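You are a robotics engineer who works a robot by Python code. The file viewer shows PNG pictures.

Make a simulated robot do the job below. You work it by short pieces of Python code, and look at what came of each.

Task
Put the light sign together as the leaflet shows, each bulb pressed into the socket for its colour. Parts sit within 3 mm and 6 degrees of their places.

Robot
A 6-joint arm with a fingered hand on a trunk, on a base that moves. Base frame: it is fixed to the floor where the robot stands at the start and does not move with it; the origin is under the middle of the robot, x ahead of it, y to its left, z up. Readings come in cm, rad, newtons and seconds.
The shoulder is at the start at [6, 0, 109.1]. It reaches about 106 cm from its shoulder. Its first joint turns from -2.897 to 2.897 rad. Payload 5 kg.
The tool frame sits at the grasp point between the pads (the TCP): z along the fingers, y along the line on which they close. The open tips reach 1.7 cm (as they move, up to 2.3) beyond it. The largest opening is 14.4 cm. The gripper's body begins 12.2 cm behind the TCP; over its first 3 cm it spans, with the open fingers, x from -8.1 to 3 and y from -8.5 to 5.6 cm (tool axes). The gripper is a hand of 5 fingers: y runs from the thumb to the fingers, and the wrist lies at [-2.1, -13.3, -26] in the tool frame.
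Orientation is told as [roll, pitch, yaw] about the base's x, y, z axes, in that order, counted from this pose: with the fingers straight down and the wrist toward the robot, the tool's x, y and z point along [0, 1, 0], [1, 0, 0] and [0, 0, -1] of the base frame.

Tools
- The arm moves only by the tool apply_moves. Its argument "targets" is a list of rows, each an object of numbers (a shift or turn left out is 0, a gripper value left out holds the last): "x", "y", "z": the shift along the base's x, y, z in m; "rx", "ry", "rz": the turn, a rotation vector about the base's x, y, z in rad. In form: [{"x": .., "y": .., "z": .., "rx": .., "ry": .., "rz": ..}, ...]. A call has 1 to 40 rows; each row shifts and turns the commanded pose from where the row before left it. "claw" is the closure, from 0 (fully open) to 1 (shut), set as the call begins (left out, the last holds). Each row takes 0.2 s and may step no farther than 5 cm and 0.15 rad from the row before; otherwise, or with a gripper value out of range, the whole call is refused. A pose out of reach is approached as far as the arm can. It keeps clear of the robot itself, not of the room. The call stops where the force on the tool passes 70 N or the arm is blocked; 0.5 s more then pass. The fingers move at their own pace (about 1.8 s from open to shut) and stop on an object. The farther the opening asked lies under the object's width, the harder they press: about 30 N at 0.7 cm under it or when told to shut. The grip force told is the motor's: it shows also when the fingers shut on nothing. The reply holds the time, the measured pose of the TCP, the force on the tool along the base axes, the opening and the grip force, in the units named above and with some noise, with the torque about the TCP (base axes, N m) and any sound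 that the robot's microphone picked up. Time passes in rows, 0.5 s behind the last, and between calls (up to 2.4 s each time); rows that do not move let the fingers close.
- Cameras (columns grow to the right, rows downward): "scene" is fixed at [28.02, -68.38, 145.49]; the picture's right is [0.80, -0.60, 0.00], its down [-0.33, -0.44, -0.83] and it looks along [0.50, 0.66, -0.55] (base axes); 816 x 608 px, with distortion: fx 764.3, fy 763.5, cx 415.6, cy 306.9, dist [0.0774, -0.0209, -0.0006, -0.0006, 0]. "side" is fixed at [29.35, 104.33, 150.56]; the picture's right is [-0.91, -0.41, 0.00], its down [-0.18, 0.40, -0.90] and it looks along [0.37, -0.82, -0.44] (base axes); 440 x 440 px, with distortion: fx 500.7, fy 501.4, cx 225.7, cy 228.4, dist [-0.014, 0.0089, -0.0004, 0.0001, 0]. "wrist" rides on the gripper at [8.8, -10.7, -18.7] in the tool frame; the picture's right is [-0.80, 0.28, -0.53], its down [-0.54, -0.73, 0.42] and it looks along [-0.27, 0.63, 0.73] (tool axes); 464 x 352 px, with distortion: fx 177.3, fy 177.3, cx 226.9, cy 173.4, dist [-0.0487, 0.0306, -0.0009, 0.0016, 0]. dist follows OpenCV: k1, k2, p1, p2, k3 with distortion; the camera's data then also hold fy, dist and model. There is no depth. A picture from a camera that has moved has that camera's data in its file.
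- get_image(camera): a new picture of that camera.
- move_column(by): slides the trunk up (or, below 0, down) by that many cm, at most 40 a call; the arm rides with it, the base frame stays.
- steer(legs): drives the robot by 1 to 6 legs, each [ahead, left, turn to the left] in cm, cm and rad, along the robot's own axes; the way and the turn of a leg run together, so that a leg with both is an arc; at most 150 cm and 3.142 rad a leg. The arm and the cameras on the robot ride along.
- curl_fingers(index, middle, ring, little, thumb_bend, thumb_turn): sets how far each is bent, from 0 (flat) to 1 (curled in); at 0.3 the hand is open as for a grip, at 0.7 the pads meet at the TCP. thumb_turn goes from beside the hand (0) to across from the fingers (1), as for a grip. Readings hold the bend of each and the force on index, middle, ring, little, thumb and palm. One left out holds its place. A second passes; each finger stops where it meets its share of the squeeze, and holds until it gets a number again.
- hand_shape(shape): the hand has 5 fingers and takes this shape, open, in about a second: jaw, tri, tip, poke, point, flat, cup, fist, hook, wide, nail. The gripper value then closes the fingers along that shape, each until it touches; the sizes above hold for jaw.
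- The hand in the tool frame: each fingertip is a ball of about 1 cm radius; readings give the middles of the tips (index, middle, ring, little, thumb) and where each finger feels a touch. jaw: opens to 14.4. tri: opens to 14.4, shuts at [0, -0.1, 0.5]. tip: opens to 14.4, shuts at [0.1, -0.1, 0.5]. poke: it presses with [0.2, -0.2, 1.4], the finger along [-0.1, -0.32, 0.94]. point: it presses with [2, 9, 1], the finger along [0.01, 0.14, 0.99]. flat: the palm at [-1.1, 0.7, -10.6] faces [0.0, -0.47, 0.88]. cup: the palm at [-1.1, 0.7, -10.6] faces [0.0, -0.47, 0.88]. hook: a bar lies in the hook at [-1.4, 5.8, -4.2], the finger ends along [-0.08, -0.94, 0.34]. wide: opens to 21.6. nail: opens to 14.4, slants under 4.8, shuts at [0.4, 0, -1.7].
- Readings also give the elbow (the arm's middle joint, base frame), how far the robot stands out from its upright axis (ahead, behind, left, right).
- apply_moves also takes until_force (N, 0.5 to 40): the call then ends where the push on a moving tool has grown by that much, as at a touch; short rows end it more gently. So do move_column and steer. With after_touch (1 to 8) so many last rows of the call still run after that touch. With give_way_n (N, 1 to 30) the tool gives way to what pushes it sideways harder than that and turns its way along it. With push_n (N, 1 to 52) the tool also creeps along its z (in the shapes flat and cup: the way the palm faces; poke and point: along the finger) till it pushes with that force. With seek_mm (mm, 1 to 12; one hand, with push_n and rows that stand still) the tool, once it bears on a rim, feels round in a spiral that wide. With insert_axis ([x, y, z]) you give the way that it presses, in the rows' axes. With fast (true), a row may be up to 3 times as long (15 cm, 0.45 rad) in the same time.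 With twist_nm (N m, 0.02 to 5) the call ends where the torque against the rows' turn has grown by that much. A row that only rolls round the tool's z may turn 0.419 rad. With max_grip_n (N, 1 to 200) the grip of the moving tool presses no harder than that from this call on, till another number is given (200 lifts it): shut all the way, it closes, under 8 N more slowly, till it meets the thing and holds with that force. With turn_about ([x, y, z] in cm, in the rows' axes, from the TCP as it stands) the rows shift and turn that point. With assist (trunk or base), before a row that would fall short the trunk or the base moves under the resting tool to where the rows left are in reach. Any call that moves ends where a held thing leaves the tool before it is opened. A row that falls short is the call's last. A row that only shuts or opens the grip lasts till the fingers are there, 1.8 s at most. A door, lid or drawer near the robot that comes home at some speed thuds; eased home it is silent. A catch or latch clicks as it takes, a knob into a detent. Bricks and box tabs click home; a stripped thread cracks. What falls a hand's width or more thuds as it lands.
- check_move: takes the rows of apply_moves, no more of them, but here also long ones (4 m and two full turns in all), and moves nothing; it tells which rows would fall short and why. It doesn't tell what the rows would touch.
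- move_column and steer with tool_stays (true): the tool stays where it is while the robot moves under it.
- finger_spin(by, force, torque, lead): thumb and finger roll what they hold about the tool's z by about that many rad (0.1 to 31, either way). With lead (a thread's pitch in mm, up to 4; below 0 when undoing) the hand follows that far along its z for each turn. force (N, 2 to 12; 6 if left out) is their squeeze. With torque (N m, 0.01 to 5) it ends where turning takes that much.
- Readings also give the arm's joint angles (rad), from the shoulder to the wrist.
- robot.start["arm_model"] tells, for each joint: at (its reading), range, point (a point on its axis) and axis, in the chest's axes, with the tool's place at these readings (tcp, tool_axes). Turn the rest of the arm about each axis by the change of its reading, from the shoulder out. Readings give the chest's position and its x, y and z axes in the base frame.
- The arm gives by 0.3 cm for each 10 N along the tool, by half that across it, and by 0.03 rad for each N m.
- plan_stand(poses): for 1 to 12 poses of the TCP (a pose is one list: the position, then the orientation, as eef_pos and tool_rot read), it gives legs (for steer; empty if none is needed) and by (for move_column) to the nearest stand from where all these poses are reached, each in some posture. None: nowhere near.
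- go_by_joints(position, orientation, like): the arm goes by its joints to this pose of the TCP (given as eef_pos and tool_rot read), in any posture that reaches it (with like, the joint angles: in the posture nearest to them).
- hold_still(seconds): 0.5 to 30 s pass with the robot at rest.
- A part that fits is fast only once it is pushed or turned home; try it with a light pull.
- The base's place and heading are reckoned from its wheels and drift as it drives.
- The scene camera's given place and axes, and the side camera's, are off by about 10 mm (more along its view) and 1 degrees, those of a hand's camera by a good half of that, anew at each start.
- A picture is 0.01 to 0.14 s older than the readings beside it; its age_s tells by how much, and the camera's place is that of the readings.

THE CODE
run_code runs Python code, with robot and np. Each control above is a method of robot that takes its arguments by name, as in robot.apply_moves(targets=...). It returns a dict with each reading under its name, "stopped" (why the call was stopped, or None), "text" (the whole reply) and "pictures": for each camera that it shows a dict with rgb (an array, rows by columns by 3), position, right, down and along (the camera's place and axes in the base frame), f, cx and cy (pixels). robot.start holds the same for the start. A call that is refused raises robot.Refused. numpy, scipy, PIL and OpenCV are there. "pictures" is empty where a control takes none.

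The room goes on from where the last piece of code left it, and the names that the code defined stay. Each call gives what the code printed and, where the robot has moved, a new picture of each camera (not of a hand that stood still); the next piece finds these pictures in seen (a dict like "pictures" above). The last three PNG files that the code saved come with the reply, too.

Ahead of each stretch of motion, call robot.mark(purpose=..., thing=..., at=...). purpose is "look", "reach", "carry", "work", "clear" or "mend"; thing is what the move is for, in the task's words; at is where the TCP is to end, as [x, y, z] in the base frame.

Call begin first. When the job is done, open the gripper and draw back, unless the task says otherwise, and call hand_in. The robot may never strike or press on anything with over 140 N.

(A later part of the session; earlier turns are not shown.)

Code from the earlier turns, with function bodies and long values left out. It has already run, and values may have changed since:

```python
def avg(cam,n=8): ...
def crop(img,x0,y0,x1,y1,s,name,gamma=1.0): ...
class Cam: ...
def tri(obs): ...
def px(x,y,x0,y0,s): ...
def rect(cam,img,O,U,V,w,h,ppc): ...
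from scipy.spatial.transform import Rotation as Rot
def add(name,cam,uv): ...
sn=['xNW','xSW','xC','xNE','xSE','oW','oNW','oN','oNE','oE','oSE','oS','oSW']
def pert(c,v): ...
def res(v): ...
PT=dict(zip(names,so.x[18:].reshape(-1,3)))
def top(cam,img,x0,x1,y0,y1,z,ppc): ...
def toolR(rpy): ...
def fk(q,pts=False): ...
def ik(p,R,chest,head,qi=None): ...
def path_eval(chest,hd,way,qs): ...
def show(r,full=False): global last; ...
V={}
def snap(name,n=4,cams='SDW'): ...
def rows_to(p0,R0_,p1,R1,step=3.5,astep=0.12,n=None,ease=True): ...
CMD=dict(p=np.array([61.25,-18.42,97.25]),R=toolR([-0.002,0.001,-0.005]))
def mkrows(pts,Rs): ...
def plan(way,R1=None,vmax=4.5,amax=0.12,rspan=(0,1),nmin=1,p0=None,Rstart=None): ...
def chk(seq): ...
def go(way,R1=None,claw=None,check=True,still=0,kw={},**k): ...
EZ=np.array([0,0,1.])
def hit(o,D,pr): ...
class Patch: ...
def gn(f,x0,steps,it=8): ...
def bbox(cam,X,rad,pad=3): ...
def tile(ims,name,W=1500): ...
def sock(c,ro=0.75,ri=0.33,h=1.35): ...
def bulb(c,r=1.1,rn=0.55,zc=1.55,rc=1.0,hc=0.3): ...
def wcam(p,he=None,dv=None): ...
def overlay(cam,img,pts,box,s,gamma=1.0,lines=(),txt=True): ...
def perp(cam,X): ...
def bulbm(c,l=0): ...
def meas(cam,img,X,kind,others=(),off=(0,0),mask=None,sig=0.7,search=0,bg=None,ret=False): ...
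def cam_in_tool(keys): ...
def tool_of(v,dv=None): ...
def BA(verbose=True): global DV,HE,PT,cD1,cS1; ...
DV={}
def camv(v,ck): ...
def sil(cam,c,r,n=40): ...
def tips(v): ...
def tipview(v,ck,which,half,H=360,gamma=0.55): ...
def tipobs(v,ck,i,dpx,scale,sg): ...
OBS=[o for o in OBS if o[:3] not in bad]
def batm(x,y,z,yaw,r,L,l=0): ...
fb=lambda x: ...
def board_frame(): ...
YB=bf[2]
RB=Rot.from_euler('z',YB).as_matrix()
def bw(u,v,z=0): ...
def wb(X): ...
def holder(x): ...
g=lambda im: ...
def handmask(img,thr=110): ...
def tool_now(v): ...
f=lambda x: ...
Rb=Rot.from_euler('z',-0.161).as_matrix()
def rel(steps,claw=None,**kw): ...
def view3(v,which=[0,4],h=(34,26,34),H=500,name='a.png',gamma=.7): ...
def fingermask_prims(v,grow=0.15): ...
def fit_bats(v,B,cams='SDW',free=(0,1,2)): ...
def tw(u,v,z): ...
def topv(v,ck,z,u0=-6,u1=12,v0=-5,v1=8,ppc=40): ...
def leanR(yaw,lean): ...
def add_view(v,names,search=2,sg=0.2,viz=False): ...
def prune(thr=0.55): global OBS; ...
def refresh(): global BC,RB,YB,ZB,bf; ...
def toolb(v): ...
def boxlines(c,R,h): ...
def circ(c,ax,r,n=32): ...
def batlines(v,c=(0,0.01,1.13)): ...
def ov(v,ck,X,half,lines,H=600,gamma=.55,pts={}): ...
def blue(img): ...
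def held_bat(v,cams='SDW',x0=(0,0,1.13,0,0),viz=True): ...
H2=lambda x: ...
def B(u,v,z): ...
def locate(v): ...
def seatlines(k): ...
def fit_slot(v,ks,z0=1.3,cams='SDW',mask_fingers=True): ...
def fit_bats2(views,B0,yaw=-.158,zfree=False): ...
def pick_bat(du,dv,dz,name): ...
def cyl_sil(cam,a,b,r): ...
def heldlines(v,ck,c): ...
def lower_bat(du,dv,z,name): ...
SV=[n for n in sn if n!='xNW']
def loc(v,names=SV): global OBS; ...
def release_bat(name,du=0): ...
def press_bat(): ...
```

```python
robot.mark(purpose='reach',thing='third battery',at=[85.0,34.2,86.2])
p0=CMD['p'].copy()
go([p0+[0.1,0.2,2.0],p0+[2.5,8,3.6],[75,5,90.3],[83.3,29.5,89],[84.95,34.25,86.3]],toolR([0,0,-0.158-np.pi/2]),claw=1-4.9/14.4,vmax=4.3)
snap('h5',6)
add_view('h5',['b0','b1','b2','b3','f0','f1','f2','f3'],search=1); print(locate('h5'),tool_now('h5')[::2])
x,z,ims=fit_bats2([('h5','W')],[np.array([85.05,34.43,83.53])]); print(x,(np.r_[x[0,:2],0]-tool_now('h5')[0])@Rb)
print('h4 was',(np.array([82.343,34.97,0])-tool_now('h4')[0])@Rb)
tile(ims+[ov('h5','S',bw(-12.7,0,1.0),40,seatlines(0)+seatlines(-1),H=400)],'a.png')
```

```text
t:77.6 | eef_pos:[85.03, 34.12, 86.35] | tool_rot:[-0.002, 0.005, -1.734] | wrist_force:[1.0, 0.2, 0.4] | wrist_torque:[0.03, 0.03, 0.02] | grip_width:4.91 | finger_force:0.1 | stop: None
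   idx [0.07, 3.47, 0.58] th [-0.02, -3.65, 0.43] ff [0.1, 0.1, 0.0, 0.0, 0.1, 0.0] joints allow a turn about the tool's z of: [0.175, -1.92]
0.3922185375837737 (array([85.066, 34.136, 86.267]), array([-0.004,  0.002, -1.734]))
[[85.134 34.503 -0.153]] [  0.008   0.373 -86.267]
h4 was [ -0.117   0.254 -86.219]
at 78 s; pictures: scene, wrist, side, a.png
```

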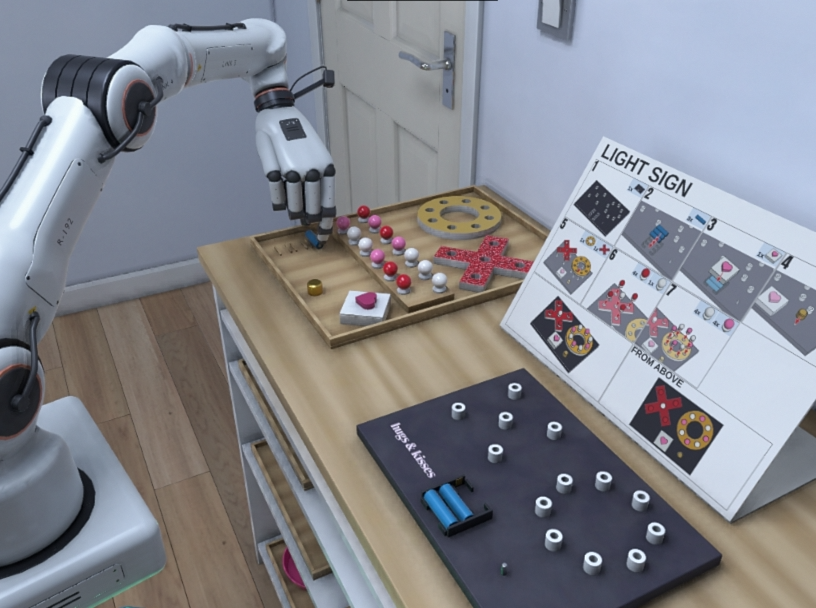

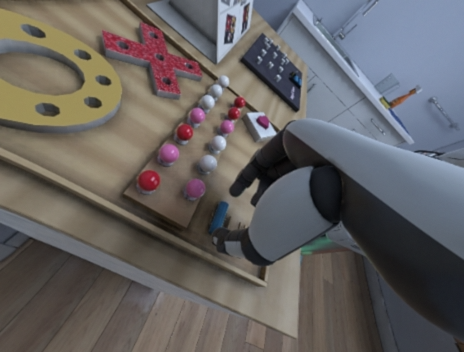

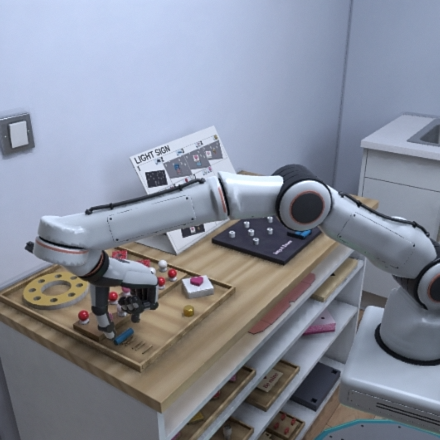

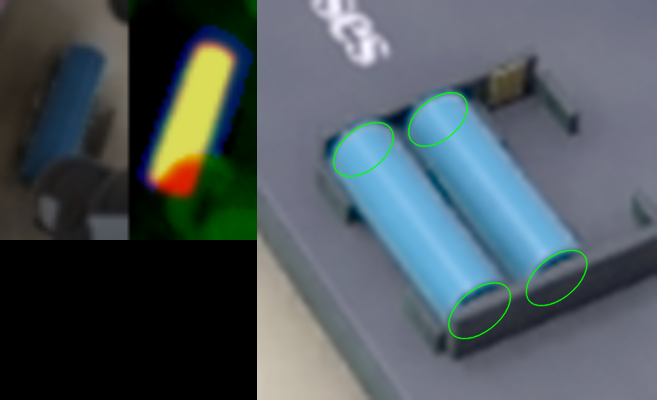

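```python
ok=pick_bat(0.0,0.08,1.87,'third battery')
if ok:
    tgt=bw(-9.945-0.08,-0.05,3.7)
    go([CMD['p']+[-1.2,-4,2.2],[75.5,3,90],list(tgt+[0.8,3,1.0]),tgt],toolR([0,0,YB-np.pi/2]),vmax=4.0)
    snap('p5',6); print(loc('p5',[n for n in SV if n!='xNE']),wb(last['eef_pos']))
    tile([ov('p5',ck,bw(-9.9,0,2.3),h,heldlines('p5',ck,(0,0.03,1.0)),H=500) for ck,h in (('S',30),('W',26),('D',14))],'a.png')
```

```text
t:79.7 | eef_pos:[85.09, 34.41, 84.39] | tool_rot:[-0.002, 0.003, -1.734] | wrist_force:[-0.6, 0.5, 0.2] | wrist_torque:[-0.03, -0.01, 0.03] | grip_width:4.93 | finger_force:0.1 | stop: stopped in row 7: the force on the tool changed by as much as was asked; the commanded pose now lies on the row's line, as far along as the tool got
   idx [0.07, 3.47, 0.58] th [-0.02, -3.65, 0.43] ff [0.7, 0.0, 0.0, 0.0, 0.0, 0.0] touch: [[0.42, 3.68, 1.8], -, -, -, -] joints allow a turn about the tool's z of: [0.349, -1.92] stopped in row 7: the force on the tool changed by as much as was asked; the commanded pose now lies on the row's line, as far along as the tool got
t:81.0 | eef_pos:[85.11, 34.39, 84.41] | tool_rot:[-0.002, 0.003, -1.734] | wrist_force:[0.6, 0.0, 2.3] | wrist_torque:[-0.07, 0.0, -0.02] | grip_width:4.5 | finger_force:4.4 | stop: None
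   idx [-0.09, 3.33, 0.63] th [-0.06, -3.44, 0.39] ff [5.4, 0.0, 0.0, 0.0, 3.9, 0.0] mean force: [0.03, -0.26, 1.37] touch: [[0.16, 2.8, 0.92], -, -, -, [0.04, -2.33, 0.4]] joints allow a turn about the tool's z of: [0.349, -1.92]
t:82.1 | eef_pos:[85.02, 34.46, 86.67] | tool_rot:[-0.002, 0.005, -1.732] | wrist_force:[-0.1, -0.2, 0.7] | wrist_torque:[-0.02, 0.02, 0.01] | grip_width:4.5 | finger_force:5.2 | stop: None
   idx [-0.09, 3.33, 0.63] th [-0.06, -3.44, 0.39] ff [4.1, 0.0, 0.1, 0.0, 4.1, 0.1] touch: [[-0.01, 2.53, 0.64], -, -, -, [0.01, -2.33, 0.31]] joints allow a turn about the tool's z of: [0.175, -1.92]
t:86.7 | eef_pos:[66.69, -27.89, 87.69] | tool_rot:[0.01, 0.004, -1.738] | wrist_force:[-1.0, -0.8, 0.6] | wrist_torque:[0.0, 0.03, 0.01] | grip_width:4.49 | finger_force:5.1 | stop: None
   idx [0.07, 3.18, 0.59] th [-0.06, -3.44, 0.39] ff [4.1, 0.1, 0.0, 0.0, 4.1, 0.1] touch: [[0.0, 2.52, 0.58], -, -, -, [-0.03, -2.41, 0.38]] joints allow a turn about the tool's z of: [2.793, -0.698]
(np.float64(0.039), (array([-10.08 ,  -0.002,   3.72 ]), array([ 0.008,  0.003, -1.569]))) [-9.977 -0.07   3.751]
at 87 s; pictures: scene, wrist, side, a.png
```

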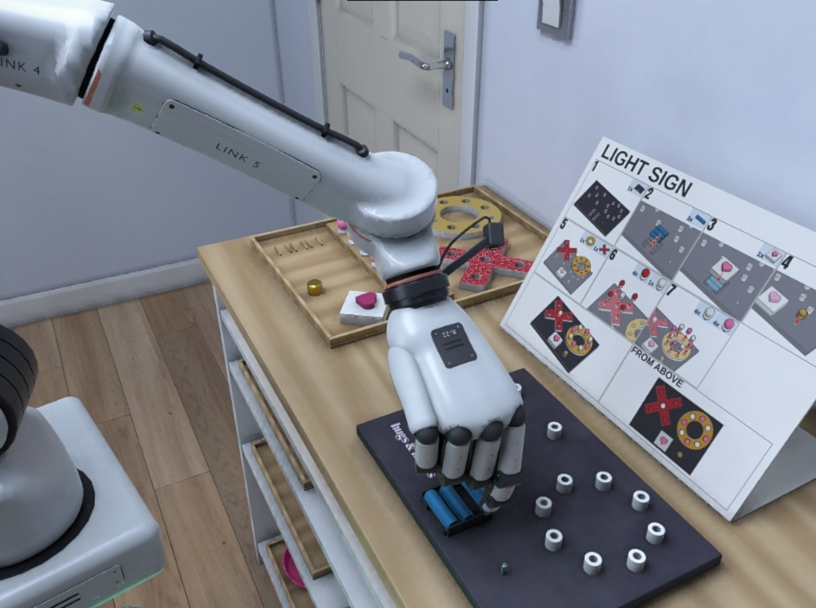

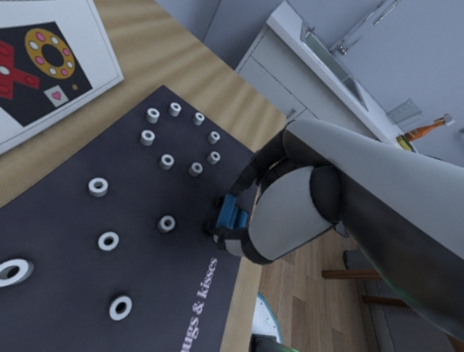

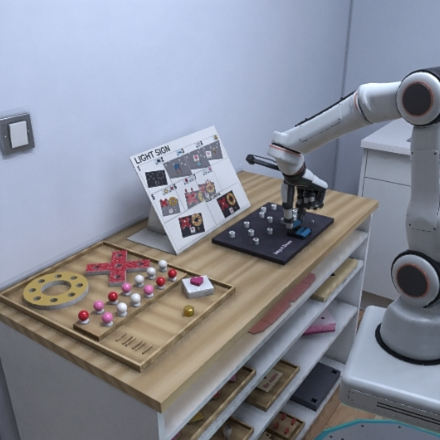

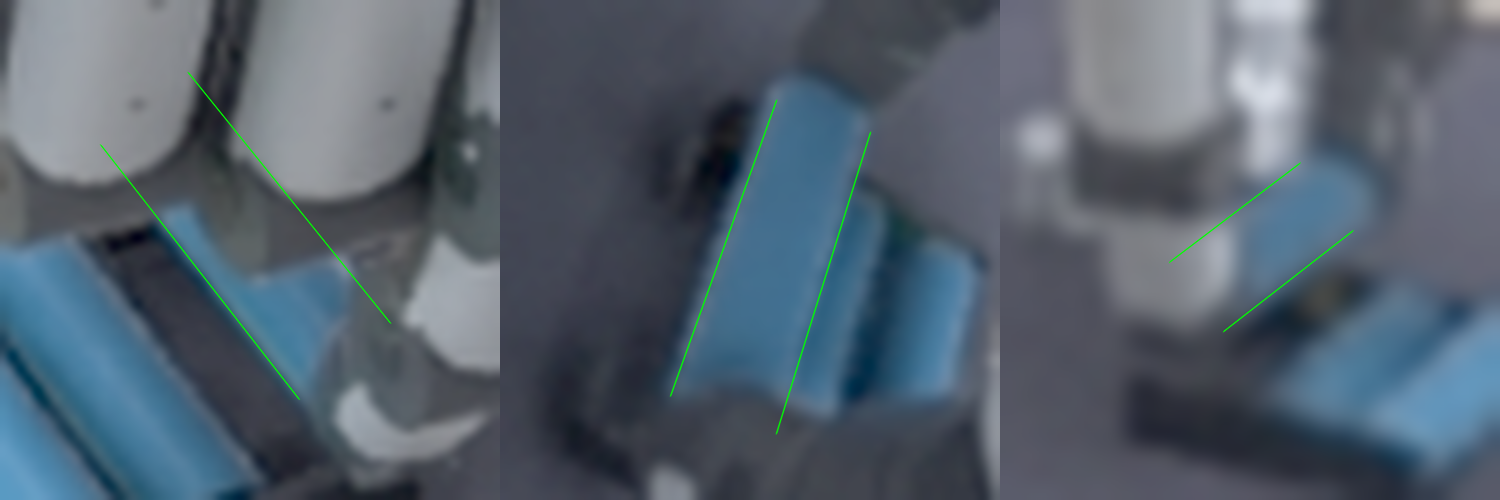

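```python
w=lower_bat(0.1,0.05,3.72,'third battery'); print(w)
snap('p6',6); e,(pb,eb)=loc('p6',[n for n in SV if n!='xNE']); print(pb,eb)
if pb[2]<2.72:
    release_bat('third battery',-9.99-pb[0])
    snap('r3',6); print(loc('r3',[n for n in SV if n!='xNE']))
    tile([ov('r3',ck,bw(-10.5,0,1.0),h,seatlines(1),H=500) for ck,h in (('S',36),('W',28),('D',16))],'a.png')
```

```text
t:88.9 | eef_pos:[66.6, -27.91, 86.54] | tool_rot:[0.008, 0.004, -1.742] | wrist_force:[0.8, 1.0, 1.3] | wrist_torque:[0.03, 0.04, 0.0] | grip_width:4.43 | finger_force:5.2 | stop: stopped in row 8: the force on the tool changed by as much as was asked; the commanded pose now lies on the row's line, as far along as the tool got
   idx [0.07, 3.18, 0.59] th [-0.06, -3.44, 0.39] ff [4.0, 0.0, 0.0, 0.0, 5.0, 0.0] touch: [[-0.02, 2.42, 0.49], -, -, -, [-0.01, -2.65, 0.49]] joints allow a turn about the tool's z of: [2.793, -0.698] stopped in row 8: the force on the tool changed by as much as was asked; the commanded pose now lies on the row's line, as far along as the tool got
[-10.063  -0.105   2.601]
[-9.959 -0.085  2.62 ] [ 0.008  0.003 -1.569]
t:91.1 | eef_pos:[66.58, -27.92, 88.54] | tool_rot:[0.008, 0.004, -1.739] | wrist_force:[-0.5, 0.0, -0.2] | wrist_torque:[-0.01, 0.04, -0.02] | grip_width:5.07 | finger_force:0.1 | stop: None
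   idx [0.02, 3.61, 0.63] th [-0.01, -3.66, 0.34] ff [0.1, 0.1, 0.1, 0.0, 0.0, 0.0] joints allow a turn about the tool's z of: [2.793, -0.698]
(np.float64(0.038), (array([-9.993, -0.092,  4.581]), array([ 0.008,  0.003, -1.569])))
at 93 s; pictures: scene, wrist, side, a.png
```

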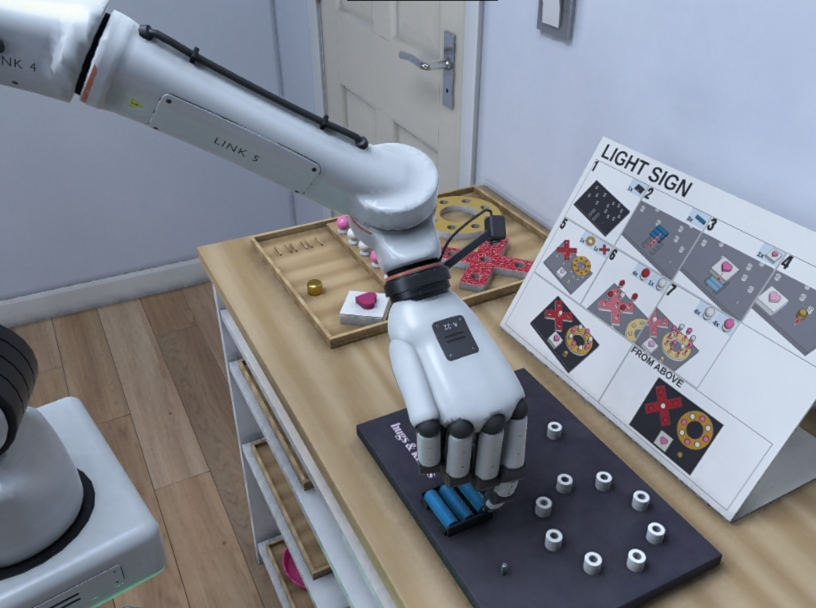

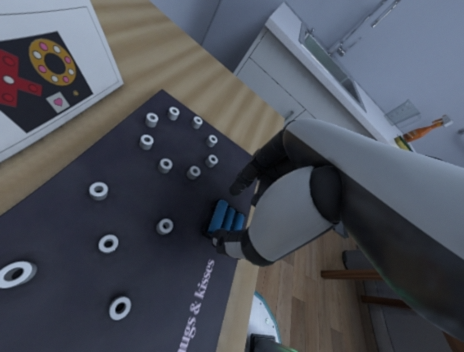

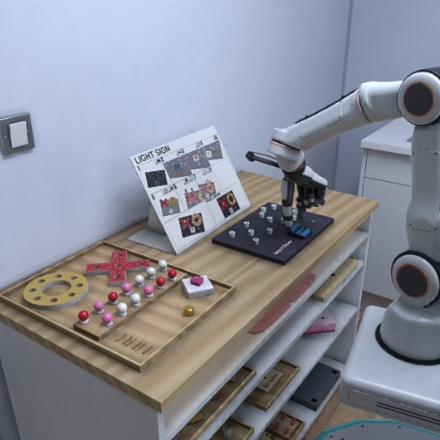

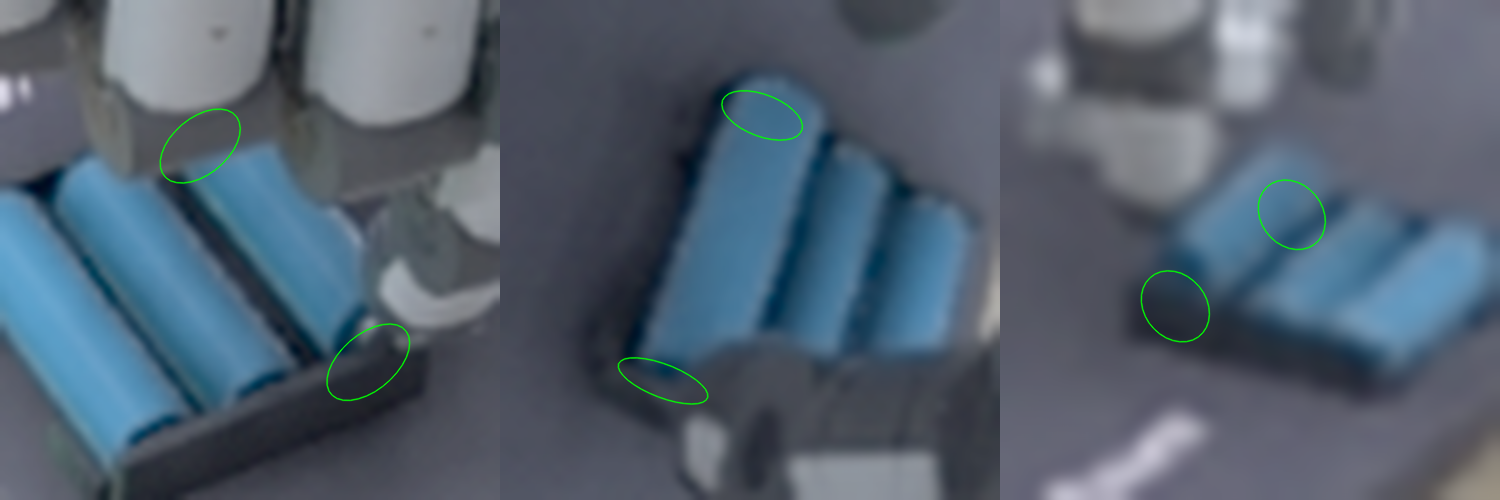

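```python
rel([B(0,-0.25,0),B(0,-0.25,0),B(0,-0.1,0),[0,0,0]],claw=1.0,max_grip_n=10)
rel([[0,0,-0.2]]*10+[[0,0,-0.12]]+[[0,0,0]]*2,until_force=17)
snap('pr5',6); print(loc('pr5',[n for n in SV if n!='xNE']))
def Rz(a): return Rot.from_euler('z',a).as_matrix()
def heart(c,R,s,h):
    # two lobes and a square, tip along -x of R
    return [(3,('cyl',c+R@np.array([s*.354,k*s*.354,0]),c+R@np.array([s*.354,k*s*.354,h]),s/2)) for k in (-1,1)]+[(4,('box',c+EZ*h/2,R@Rz(np.pi/4),(s/2,s/2,h/2)))]
def cover(x):
    cx,cy,zt,yaw,a,b,h,hs,hh,ho=x; R=Rz(yaw); c=np.array([cx,cy,zt])
    return [(0,('box',c-EZ*h/2,R,(a,b,h/2)))]+heart(c+R@np.array([ho,0,0]),R,hs,hh)
cc=np.mean([PT['cv%d'%i] for i in (1,2,3,4)],0); print(cc)
x0=[cc[0],cc[1],cc[2],-0.8,3.2,3.15,1.8,2.0,0.7,0.0]; ps=[]
for v,ck in (('start','S'),('start','D'),('mid1','W'),('h4','W')):
    cam=camv(v,ck); p=Patch(cam,V[v][ck]['rgb'],bbox(cam,[cc+[4.4*a,4.4*b,z] for a,b in((1,0),(0,1),(-1,0),(0,-1)) for z in (0,-1.8)],0.5),ss=3); p.m&=p.near(cover(x0),2); ps.append(p)
xc,e,sd=gn(lambda x:np.concatenate([p.res(cover(x)) for p in ps]),x0,[.05,.05,.05,.015]+[.05]*6,10); print(xc,e,sd)
tile([ov('pr5','S',bw(-10.5,0,1.0),36,seatlines(1),H=300)]+[p.viz(cover(xc),300) for p in ps],'a.png',1900)
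```

```text
t:96.5 | eef_pos:[66.34, -28.67, 88.54] | tool_rot:[0.008, 0.004, -1.741] | wrist_force:[-0.7, -0.6, -0.4] | wrist_torque:[-0.02, 0.01, 0.04] | grip_width:1.92 | finger_force:0.2 | stop: None
   idx [0.08, 1.77, 0.65] th [0.01, -2.37, 0.47] ff [0.0, 0.0, 0.0, 0.0, 0.1, 0.0] joints allow a turn about the tool's z of: [2.793, -0.698]
t:99.7 | eef_pos:[66.56, -28.72, 87.13] | tool_rot:[0.013, 0.004, -1.739] | wrist_force:[1.1, -1.9, 12.3] | wrist_torque:[0.18, -0.05, -0.02] | grip_width:0.02 | finger_force:10.6 | stop: None
   idx [0.31, 0.4, 0.51] th [-0.07, -1.19, 0.49] ff [0.0, 0.0, 0.0, 0.0, 20.1, 0.1] mean force: [0.68, -0.43, 11.36] touch: [-, -, -, -, [0.11, -1.12, 1.29]] joints allow a turn about the tool's z of: [2.793, -0.698] heard: snap
(np.float64(0.037), (array([-9.878, -0.77 ,  3.094]), array([ 0.015,  0.006, -1.568])))
[79.575 10.651 84.557]
[79.549 10.703 84.538 -0.811  3.232  3.238  1.651  1.995  1.    -0.087] 9.059227362684101 [0.005 0.005 0.005 0.002 0.006 0.006 0.035 0.008 0.012 0.008]
at 101 s; pictures: scene, wrist, side, a.png
```

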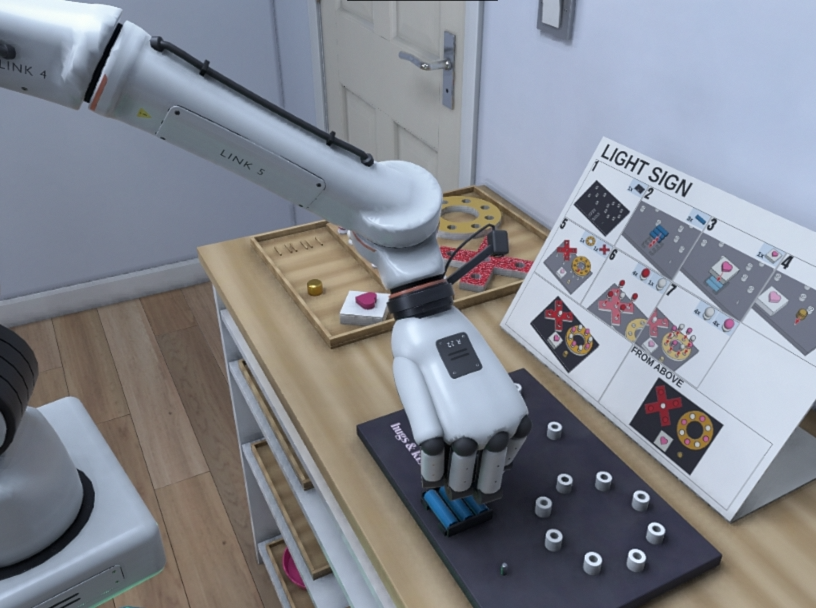

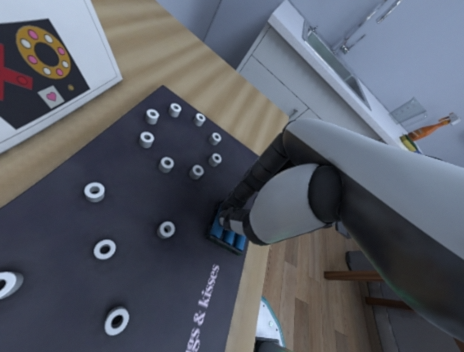

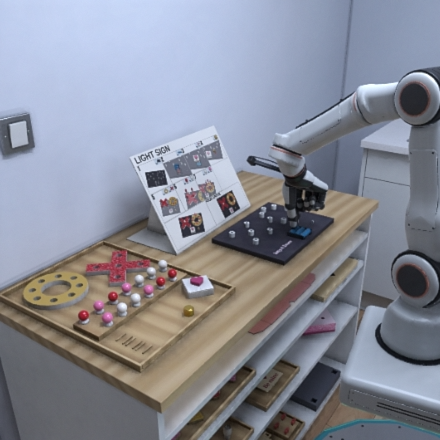

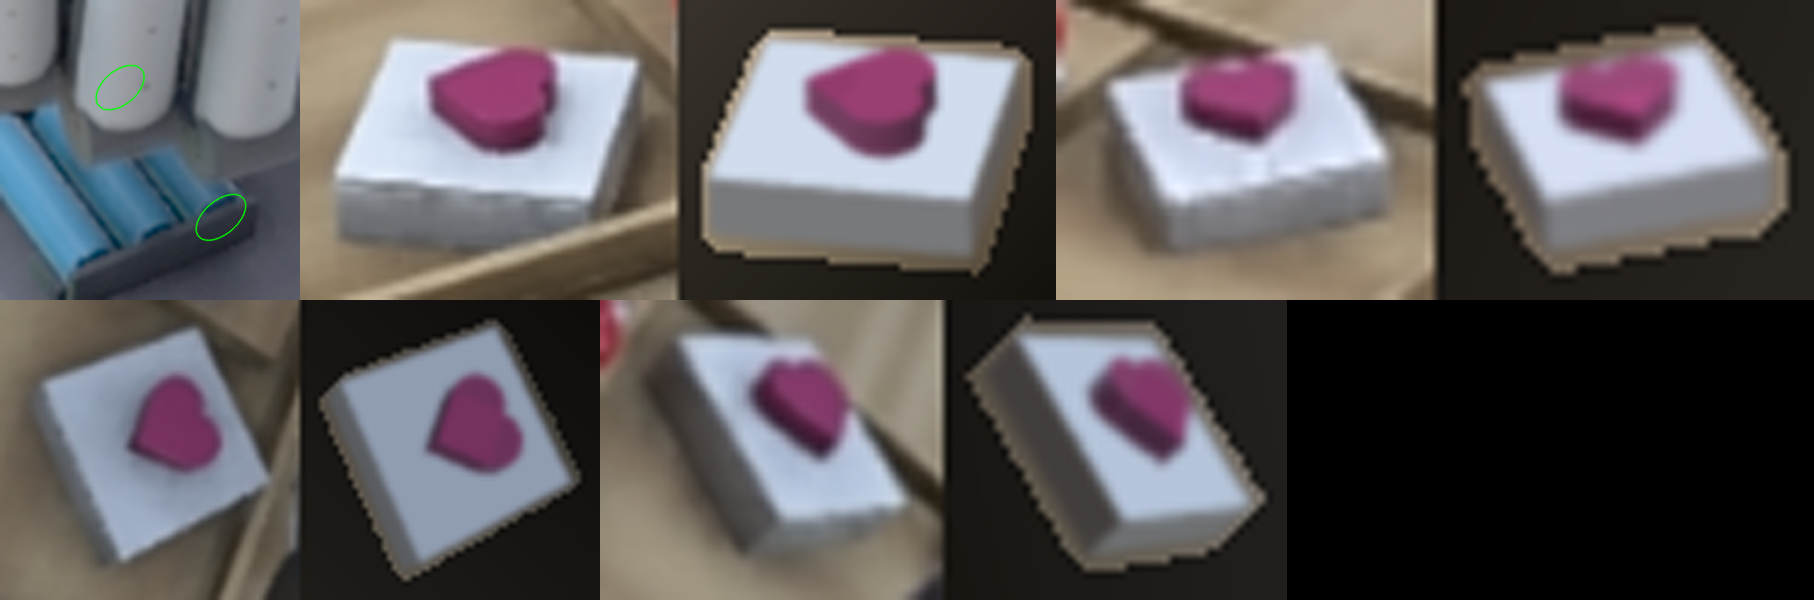

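```python
robot.mark(purpose='reach',thing='battery cover with the heart',at=[79.55,10.7,84.6])
p0=CMD['p'].copy(); Rc_=Rz(xc[3])
go([p0+[0.1,0.2,2.0],p0+[2.5,7,3.6],[76.5,0,90.3],[79.3,9.3,89],[79.62,10.62,87.6]],toolR([0,0,xc[3]]),claw=1-7.3/14.4,vmax=4.3,rspan=(0.1,0.92))
snap('h6',6); print(last['fingertips'])
xs,im2=fit_slot('h6',[-1,0,1],0.75,'S',False); print(xs)
tile([ov('h6','S',bw(-11.77,0,1.0),40,seatlines(0)+seatlines(-1)+seatlines(1),H=450),ov('h6','W',xc[:3],45,boxlines(xc[:3]-EZ*.95,Rc_,np.array([3.23,3.23,.95]))+[sil(camv('h6','W'),t,1.) for t in tips('h6')[[0,4]]],H=450),tipview('h6','S',[0,4],45,450),tipview('h6','D',[0,4],30,450)],'a.png',1800)
```

```text
t:104.6 | eef_pos:[79.62, 10.82, 87.59] | tool_rot:[-0.001, -0.004, -0.807] | wrist_force:[-0.3, -0.5, 0.3] | wrist_torque:[0.01, 0.0, 0.0] | grip_width:7.21 | finger_force:0.0 | stop: None
   idx [0.07, 4.56, 0.59] th [0.08, -4.86, 0.36] ff [0.1, 0.0, 0.0, 0.1, 0.0, 0.0] joints allow a turn about the tool's z of: [2.967, -0.698]
[[0.07, 4.56, 0.59], [-1.35, -0.46, -6.69], [-3.5, -1.02, -7.73], [-5.09, -1.14, -8.83], [0.08, -4.86, 0.36]]
[[-13.594   0.049   0.665  -0.059   0.068]
 [-11.78   -0.004   0.738  -0.062   0.062]
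 [ -9.923   0.009   0.709  -0.045   0.066]]
at 105 s; pictures: scene, wrist, side, a.png
```

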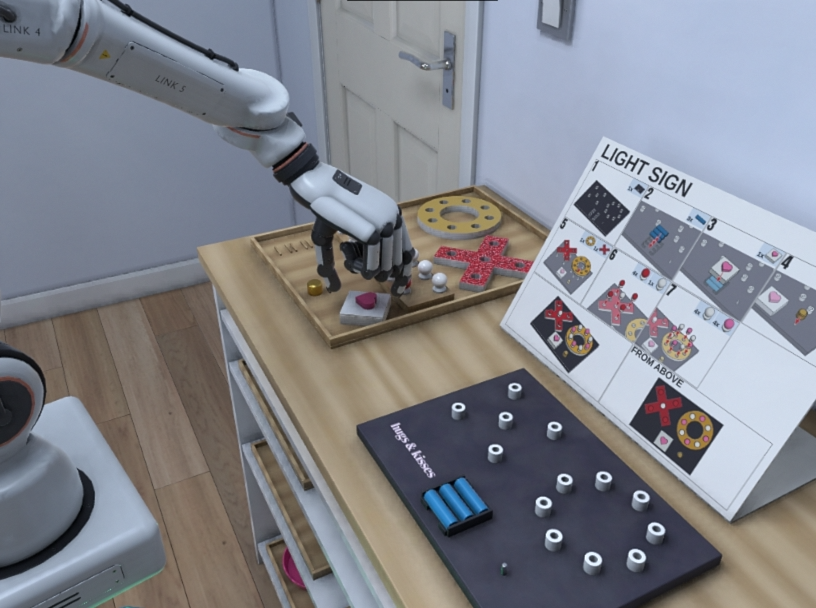

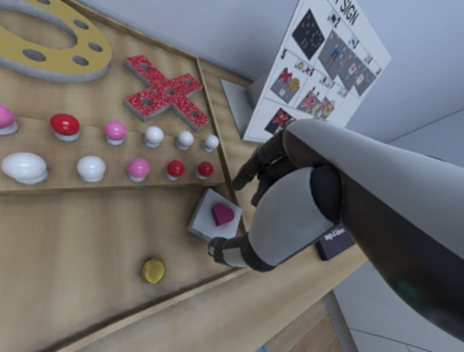

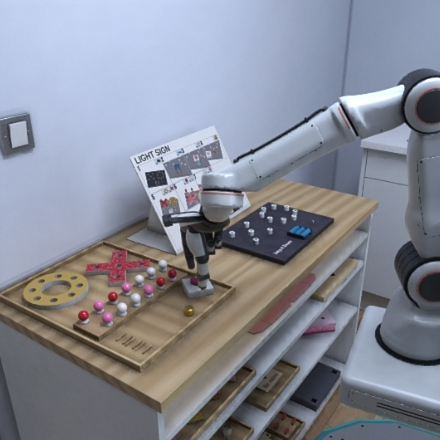

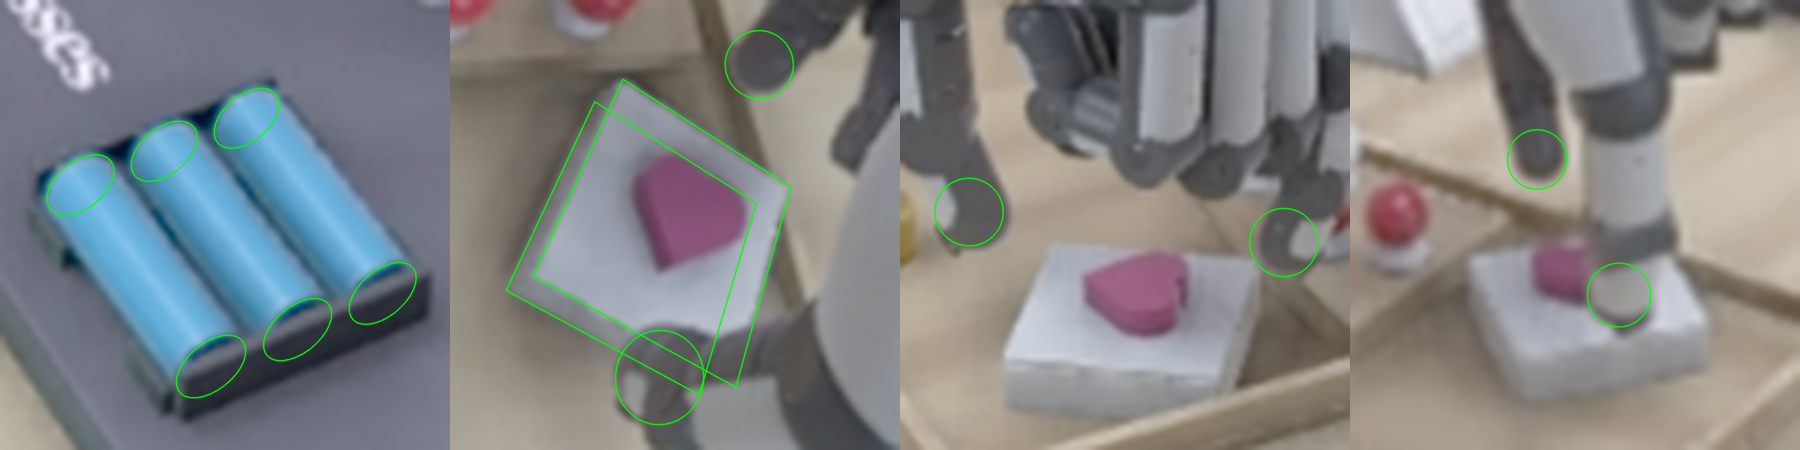

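```python
xc[6]=1.9
def fit_cover(v,c0,yaw0,cams='W',zfree=False,tilt=False):
    def f(x):
        c=np.array([x[0],x[1],x[3]]); R=Rot.from_rotvec([x[4],x[5],0]).as_matrix()@Rz(x[2]); s=2.0; ho=R@np.array([-0.087,0,0])
        return [(0,('box',c-R[:,2]*.95,R,(3.235,3.235,.95)))]+[(3,('cyl',c+ho+R@np.array([s*.354,k*s*.354,0]),c+ho+R@np.array([s*.354,k*s*.354,1.]),s/2)) for k in (-1,1)]+[(4,('box',c+ho+R[:,2]*.5,R@Rz(np.pi/4),(s/2,s/2,.5)))]
    x0=np.array([c0[0],c0[1],yaw0,c0[2],0,0]); ps=[]; pt,Rt=tool_of(v,DV.get(v))
    for ck in cams:
        cam=camv(v,ck); p=Patch(cam,V[v][ck]['rgb'],bbox(cam,[c0+Rz(yaw0)@[3.2*a,3.2*b,z] for a in (-1,1) for b in (-1,1) for z in (0,-1.8)],0.6),ss=3)
        p.m&=p.near(f(x0),2)&~p.near(handprims(v),0); ps.append(p)
    sg=np.array([9,9,9,0.3 if zfree else .001,.05 if tilt else 1e-4,.05 if tilt else 1e-4])
    x,e,sd=gn(lambda x:np.concatenate([p.res(f(x)) for p in ps]+[(x-x0)/sg*20]),x0,[.05,.05,.015,.05 if zfree else .001,.015 if tilt else 1e-4,.015 if tilt else 1e-4])
    return x,[p.viz(f(x),300) for p in ps]
def handprims(v,grow=0.15):
    p,R=tool_of(v,DV.get(v)); ft=np.array(V[v]['r']['fingertips']); out=fingermask_prims(v,grow)
    def cap(a,b,r0,r1,n=6):
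        for s in np.linspace(0,1,n): out.append((0,('sph',p+R@(np.array(a)*(1-s)+np.array(b)*s),r0*(1-s)+r1*s+grow)))
    tb=ft[4]+np.array([0,-1.9,-2.6]); cap(tb,[0.3,-5.5,-7.5],1.35,1.6); cap([0.3,-5.5,-7.5],[0.5,-4,-13],1.9,2.6)
    cap(ft[0]+[.3,1.5,-2.8],[1.2,4.8,-5.5],1.1,1.3); cap([1.2,4.8,-5.5],[2,4,-10],1.3,1.5)
    for i,xx in ((1,-1.2),(2,-3.5),(3,-5.6)):
        if ft[i][2]<-4: cap(ft[i],[xx,1.2,-4.4-.5*i],1.1,1.2,4); cap([xx,1.2,-4.4-.5*i],[xx,4.4,-4.8-.4*i],1.2,1.3,4); cap([xx,4.4,-4.8-.4*i],[xx,4,-10],1.3,1.4)
        else: cap(ft[i],ft[i]+[0,1.8,-3.4],1.0,1.15); cap(ft[i]+[0,1.8,-3.4],[xx,4,-10],1.2,1.4)
    return out
x,ims=fit_cover('h6',xc[:3],xc[3]); pt,Rt=tool_of('h6'); ct=Rt.T@(np.r_[x[:2],x[3]]-pt); print(x,ct,tool_now('h6')[::2])
d=Rt@np.array([ct[0]-0.04,ct[1]-0.03,0]); dy=x[2]-tool_now('h6')[2][2]; print(d,dy)
rel([list(d*.6+[0,0,-0.8])+[0,0,dy*.5],list(d*.4+[0,0,-0.8])+[0,0,dy*.5],[0,0,-0.6],[0,0,-0.45],[0,0,-0.35]],until_force=3)
if last['stopped'] is None:
    rel([[0,0,0]]*2,claw=1.0,max_grip_n=8)
    robot.mark(purpose='carry',thing='battery cover with the heart',at=list(bw(-11.77,0,2.1)))
    if last['grip_width']>5: rel([[0,0,0.4],[0,0,0.9],[0,0,1.2]])
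snap('l3',6)
pt,Rt=tool_of('l3'); x,ims2=fit_cover('l3',pt+Rt@[0.04,0.03,0.05],tool_now('l3')[2][2],'SDW',True,True); print(x,Rt.T@(np.r_[x[:2],x[3]]-pt),tool_now('l3')[::2])
tile(ims+ims2,'a.png',1900)
```

```text
[79.553 10.813 -0.823 84.538  0.    -0.   ] [-0.165 -0.091  3.084] (array([79.727, 10.874, 87.622]), array([-0.001, -0.005, -0.806]))
[-0.232 -0.055 -0.   ] -0.01726971480608519
t:106.9 | eef_pos:[79.36, 10.69, 84.66] | tool_rot:[-0.001, -0.004, -0.825] | wrist_force:[0.4, -0.5, 0.3] | wrist_torque:[-0.02, 0.02, 0.01] | grip_width:7.21 | finger_force:0.1 | stop: None
   idx [0.07, 4.56, 0.59] th [0.08, -4.86, 0.36] ff [0.0, 0.0, 0.0, 0.0, 0.1, 0.0] joints allow a turn about the tool's z of: [2.967, -0.698]
t:108.4 | eef_pos:[79.37, 10.68, 84.68] | tool_rot:[-0.001, -0.006, -0.825] | wrist_force:[0.4, 0.0, -1.3] | wrist_torque:[-0.02, 0.0, 0.03] | grip_width:5.79 | finger_force:8.1 | stop: None
   idx [0.05, 3.87, 0.62] th [0.0, -4.15, 0.43] ff [7.6, 0.0, 0.0, 0.0, 7.5, 0.1] mean force: [-0.08, -0.05, -0.09] touch: [[-0.01, 3.19, 0.56], -, -, -, [-0.02, -3.2, 0.39]] joints allow a turn about the tool's z of: [2.967, -0.698]
t:109.5 | eef_pos:[79.43, 10.55, 87.04] | tool_rot:[-0.001, -0.004, -0.825] | wrist_force:[0.0, -0.5, -0.6] | wrist_torque:[0.01, -0.02, 0.0] | grip_width:5.73 | finger_force:8.2 | stop: None
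   idx [0.05, 3.87, 0.62] th [0.0, -4.15, 0.43] ff [7.6, 0.1, 0.1, 0.0, 7.5, 0.0] touch: [[-0.03, 3.07, 0.6], -, -, -, [0.05, -3.27, 0.36]] joints allow a turn about the tool's z of: [2.967, -0.698]
[79.575 10.756 -0.828 86.876 -0.039  0.058] [0.203 0.043 0.134] (array([79.397, 10.651, 87.01 ]), array([-0.001, -0.004, -0.826]))
at 110 s; pictures: scene, wrist, side, a.png
```

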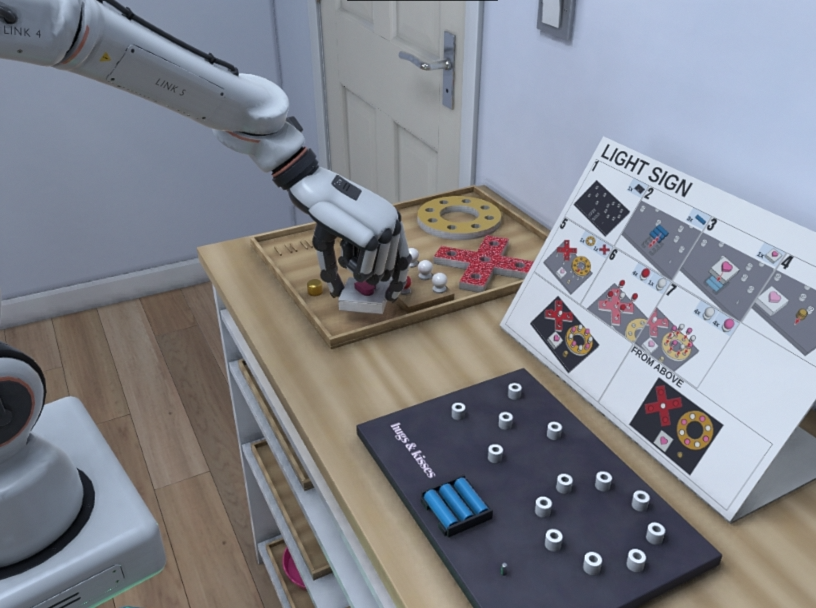

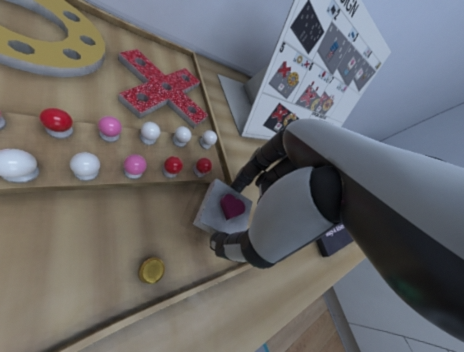

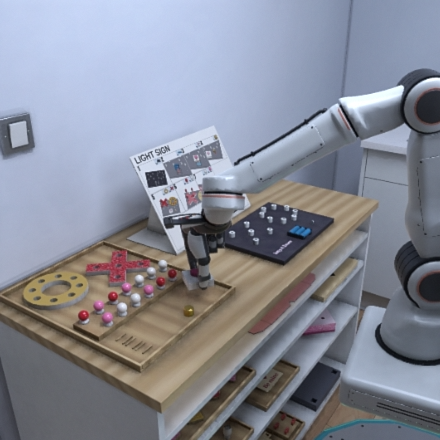

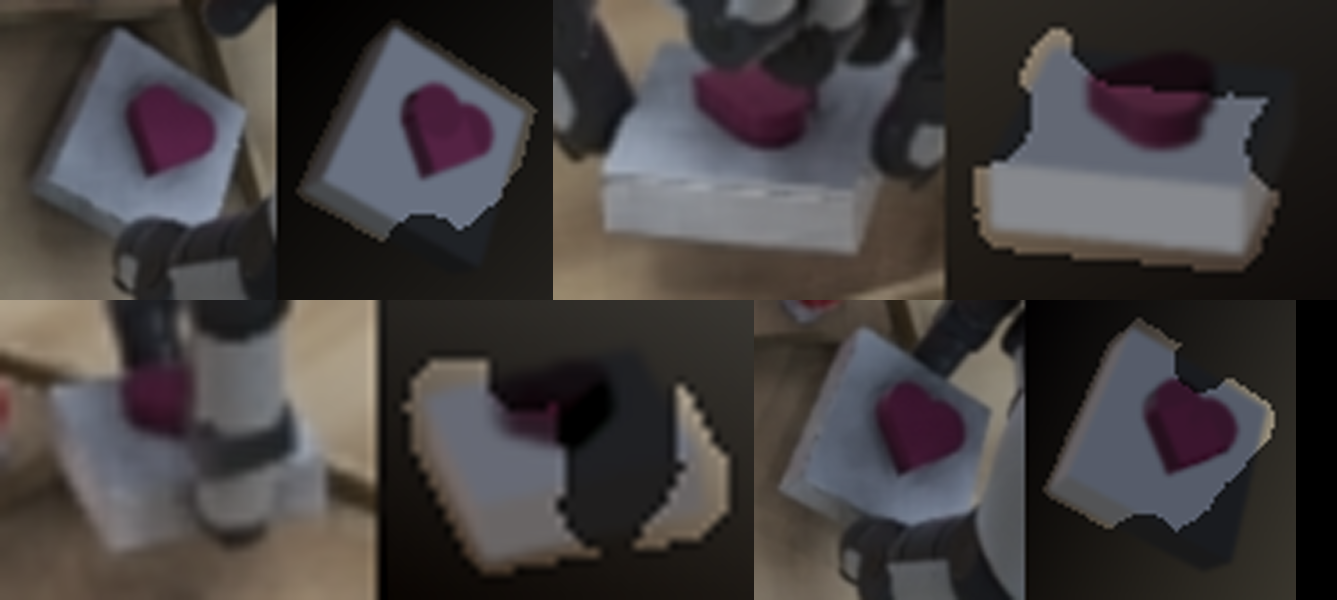

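```python
tgt=bw(-11.77,-0.2,4.4)
go([CMD['p']+[-0.8,-3,2.2],[73.5,-9,90.2],list(tgt+[1.2,3,0.9]),tgt],toolR([0,0,YB]),vmax=3.8,rspan=(0.1,0.92))
snap('p7',6)
tile([overlay(camv('p7','W'),V['p7']['W']['rgb'],{n:PT[n] for n in sn},(100,60,330,290),3,.7)],'b.png')
```

```text
t:113.3 | eef_pos:[64.79, -27.83, 88.17] | tool_rot:[-0.007, -0.002, -0.172] | wrist_force:[0.2, -0.9, -0.2] | wrist_torque:[-0.01, 0.01, 0.01] | grip_width:5.73 | finger_force:8.1 | stop: None
   idx [0.05, 3.87, 0.62] th [0.0, -4.15, 0.43] ff [7.3, 0.0, 0.0, 0.1, 7.3, 0.0] touch: [[0.02, 3.09, 0.56], -, -, -, [0.06, -3.27, 0.42]] joints allow a turn about the tool's z of: [0.349, -1.396]
at 113 s; pictures: scene, wrist, side, b.png
```

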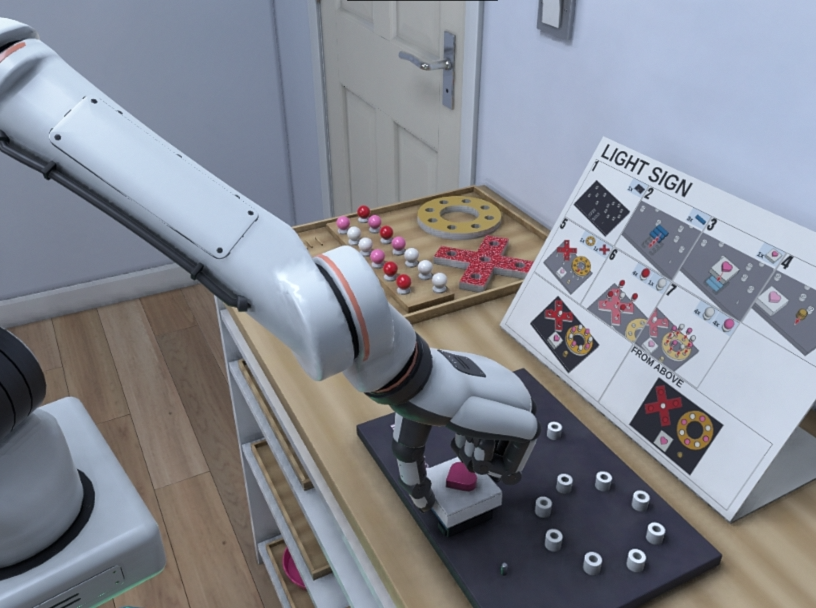

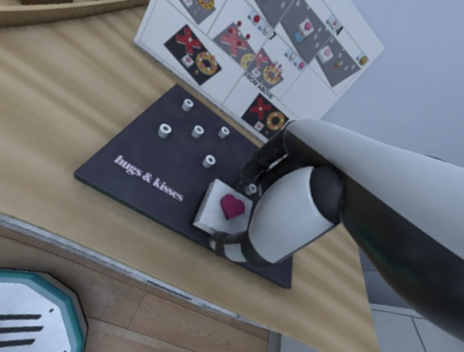

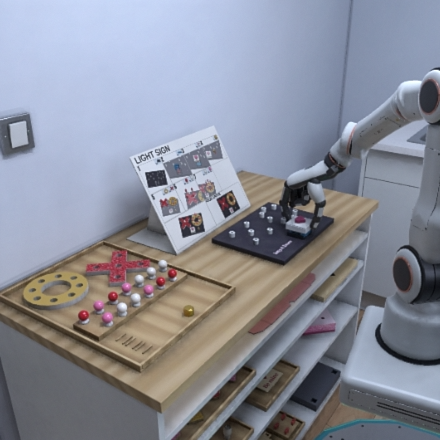

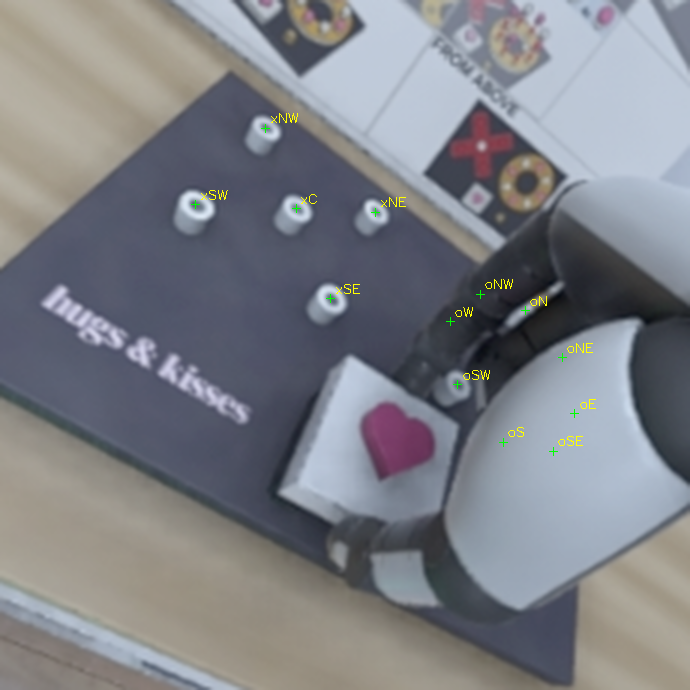

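```python
XS=['xNW','xSW','xC','xNE','xSE']
print(loc('p7',XS))
pt,Rt=tool_of('p7',DV['p7'])
for cams in ('SDW','SW','S'):
    x,ims2=fit_cover('p7',pt+Rt@[0.2,-0.05,0.13],YB,cams,cams!='S',True)
    c=np.r_[x[:2],x[3]]; tl=RB.T@np.r_[x[4:6],0]; print(cams,'top',wb(c),'yaw',x[2]-YB,'tilt uv',tl,'in tool',Rt.T@(c-pt),'bottom',wb(c-Rot.from_rotvec([x[4],x[5],0]).as_matrix()[:,2]*1.9))
    if cams=='SDW': tile(ims2,'a.png',1900); xcv=x
```

```text
(np.float64(0.053), (array([-11.841,  -0.358,   4.261]), array([-0.007, -0.003, -0.002])))
SDW top [-11.809  -0.196   4.126] yaw 0.016611140036546873 tilt uv [-0.003  0.002  0.   ] in tool [0.163 0.031 0.133] bottom [-11.814  -0.202   2.226]
SW top [-11.806  -0.195   4.122] yaw 0.01488990475530938 tilt uv [-0.002  0.006  0.   ] in tool [0.164 0.035 0.138] bottom [-11.817  -0.2     2.222]
S top [-11.749  -0.202   4.13 ] yaw -0.007005979306884291 tilt uv [-0.004 -0.021  0.   ] in tool [0.157 0.092 0.13 ] bottom [-11.709  -0.211   2.231]
at 113 s; pictures: a.png
```

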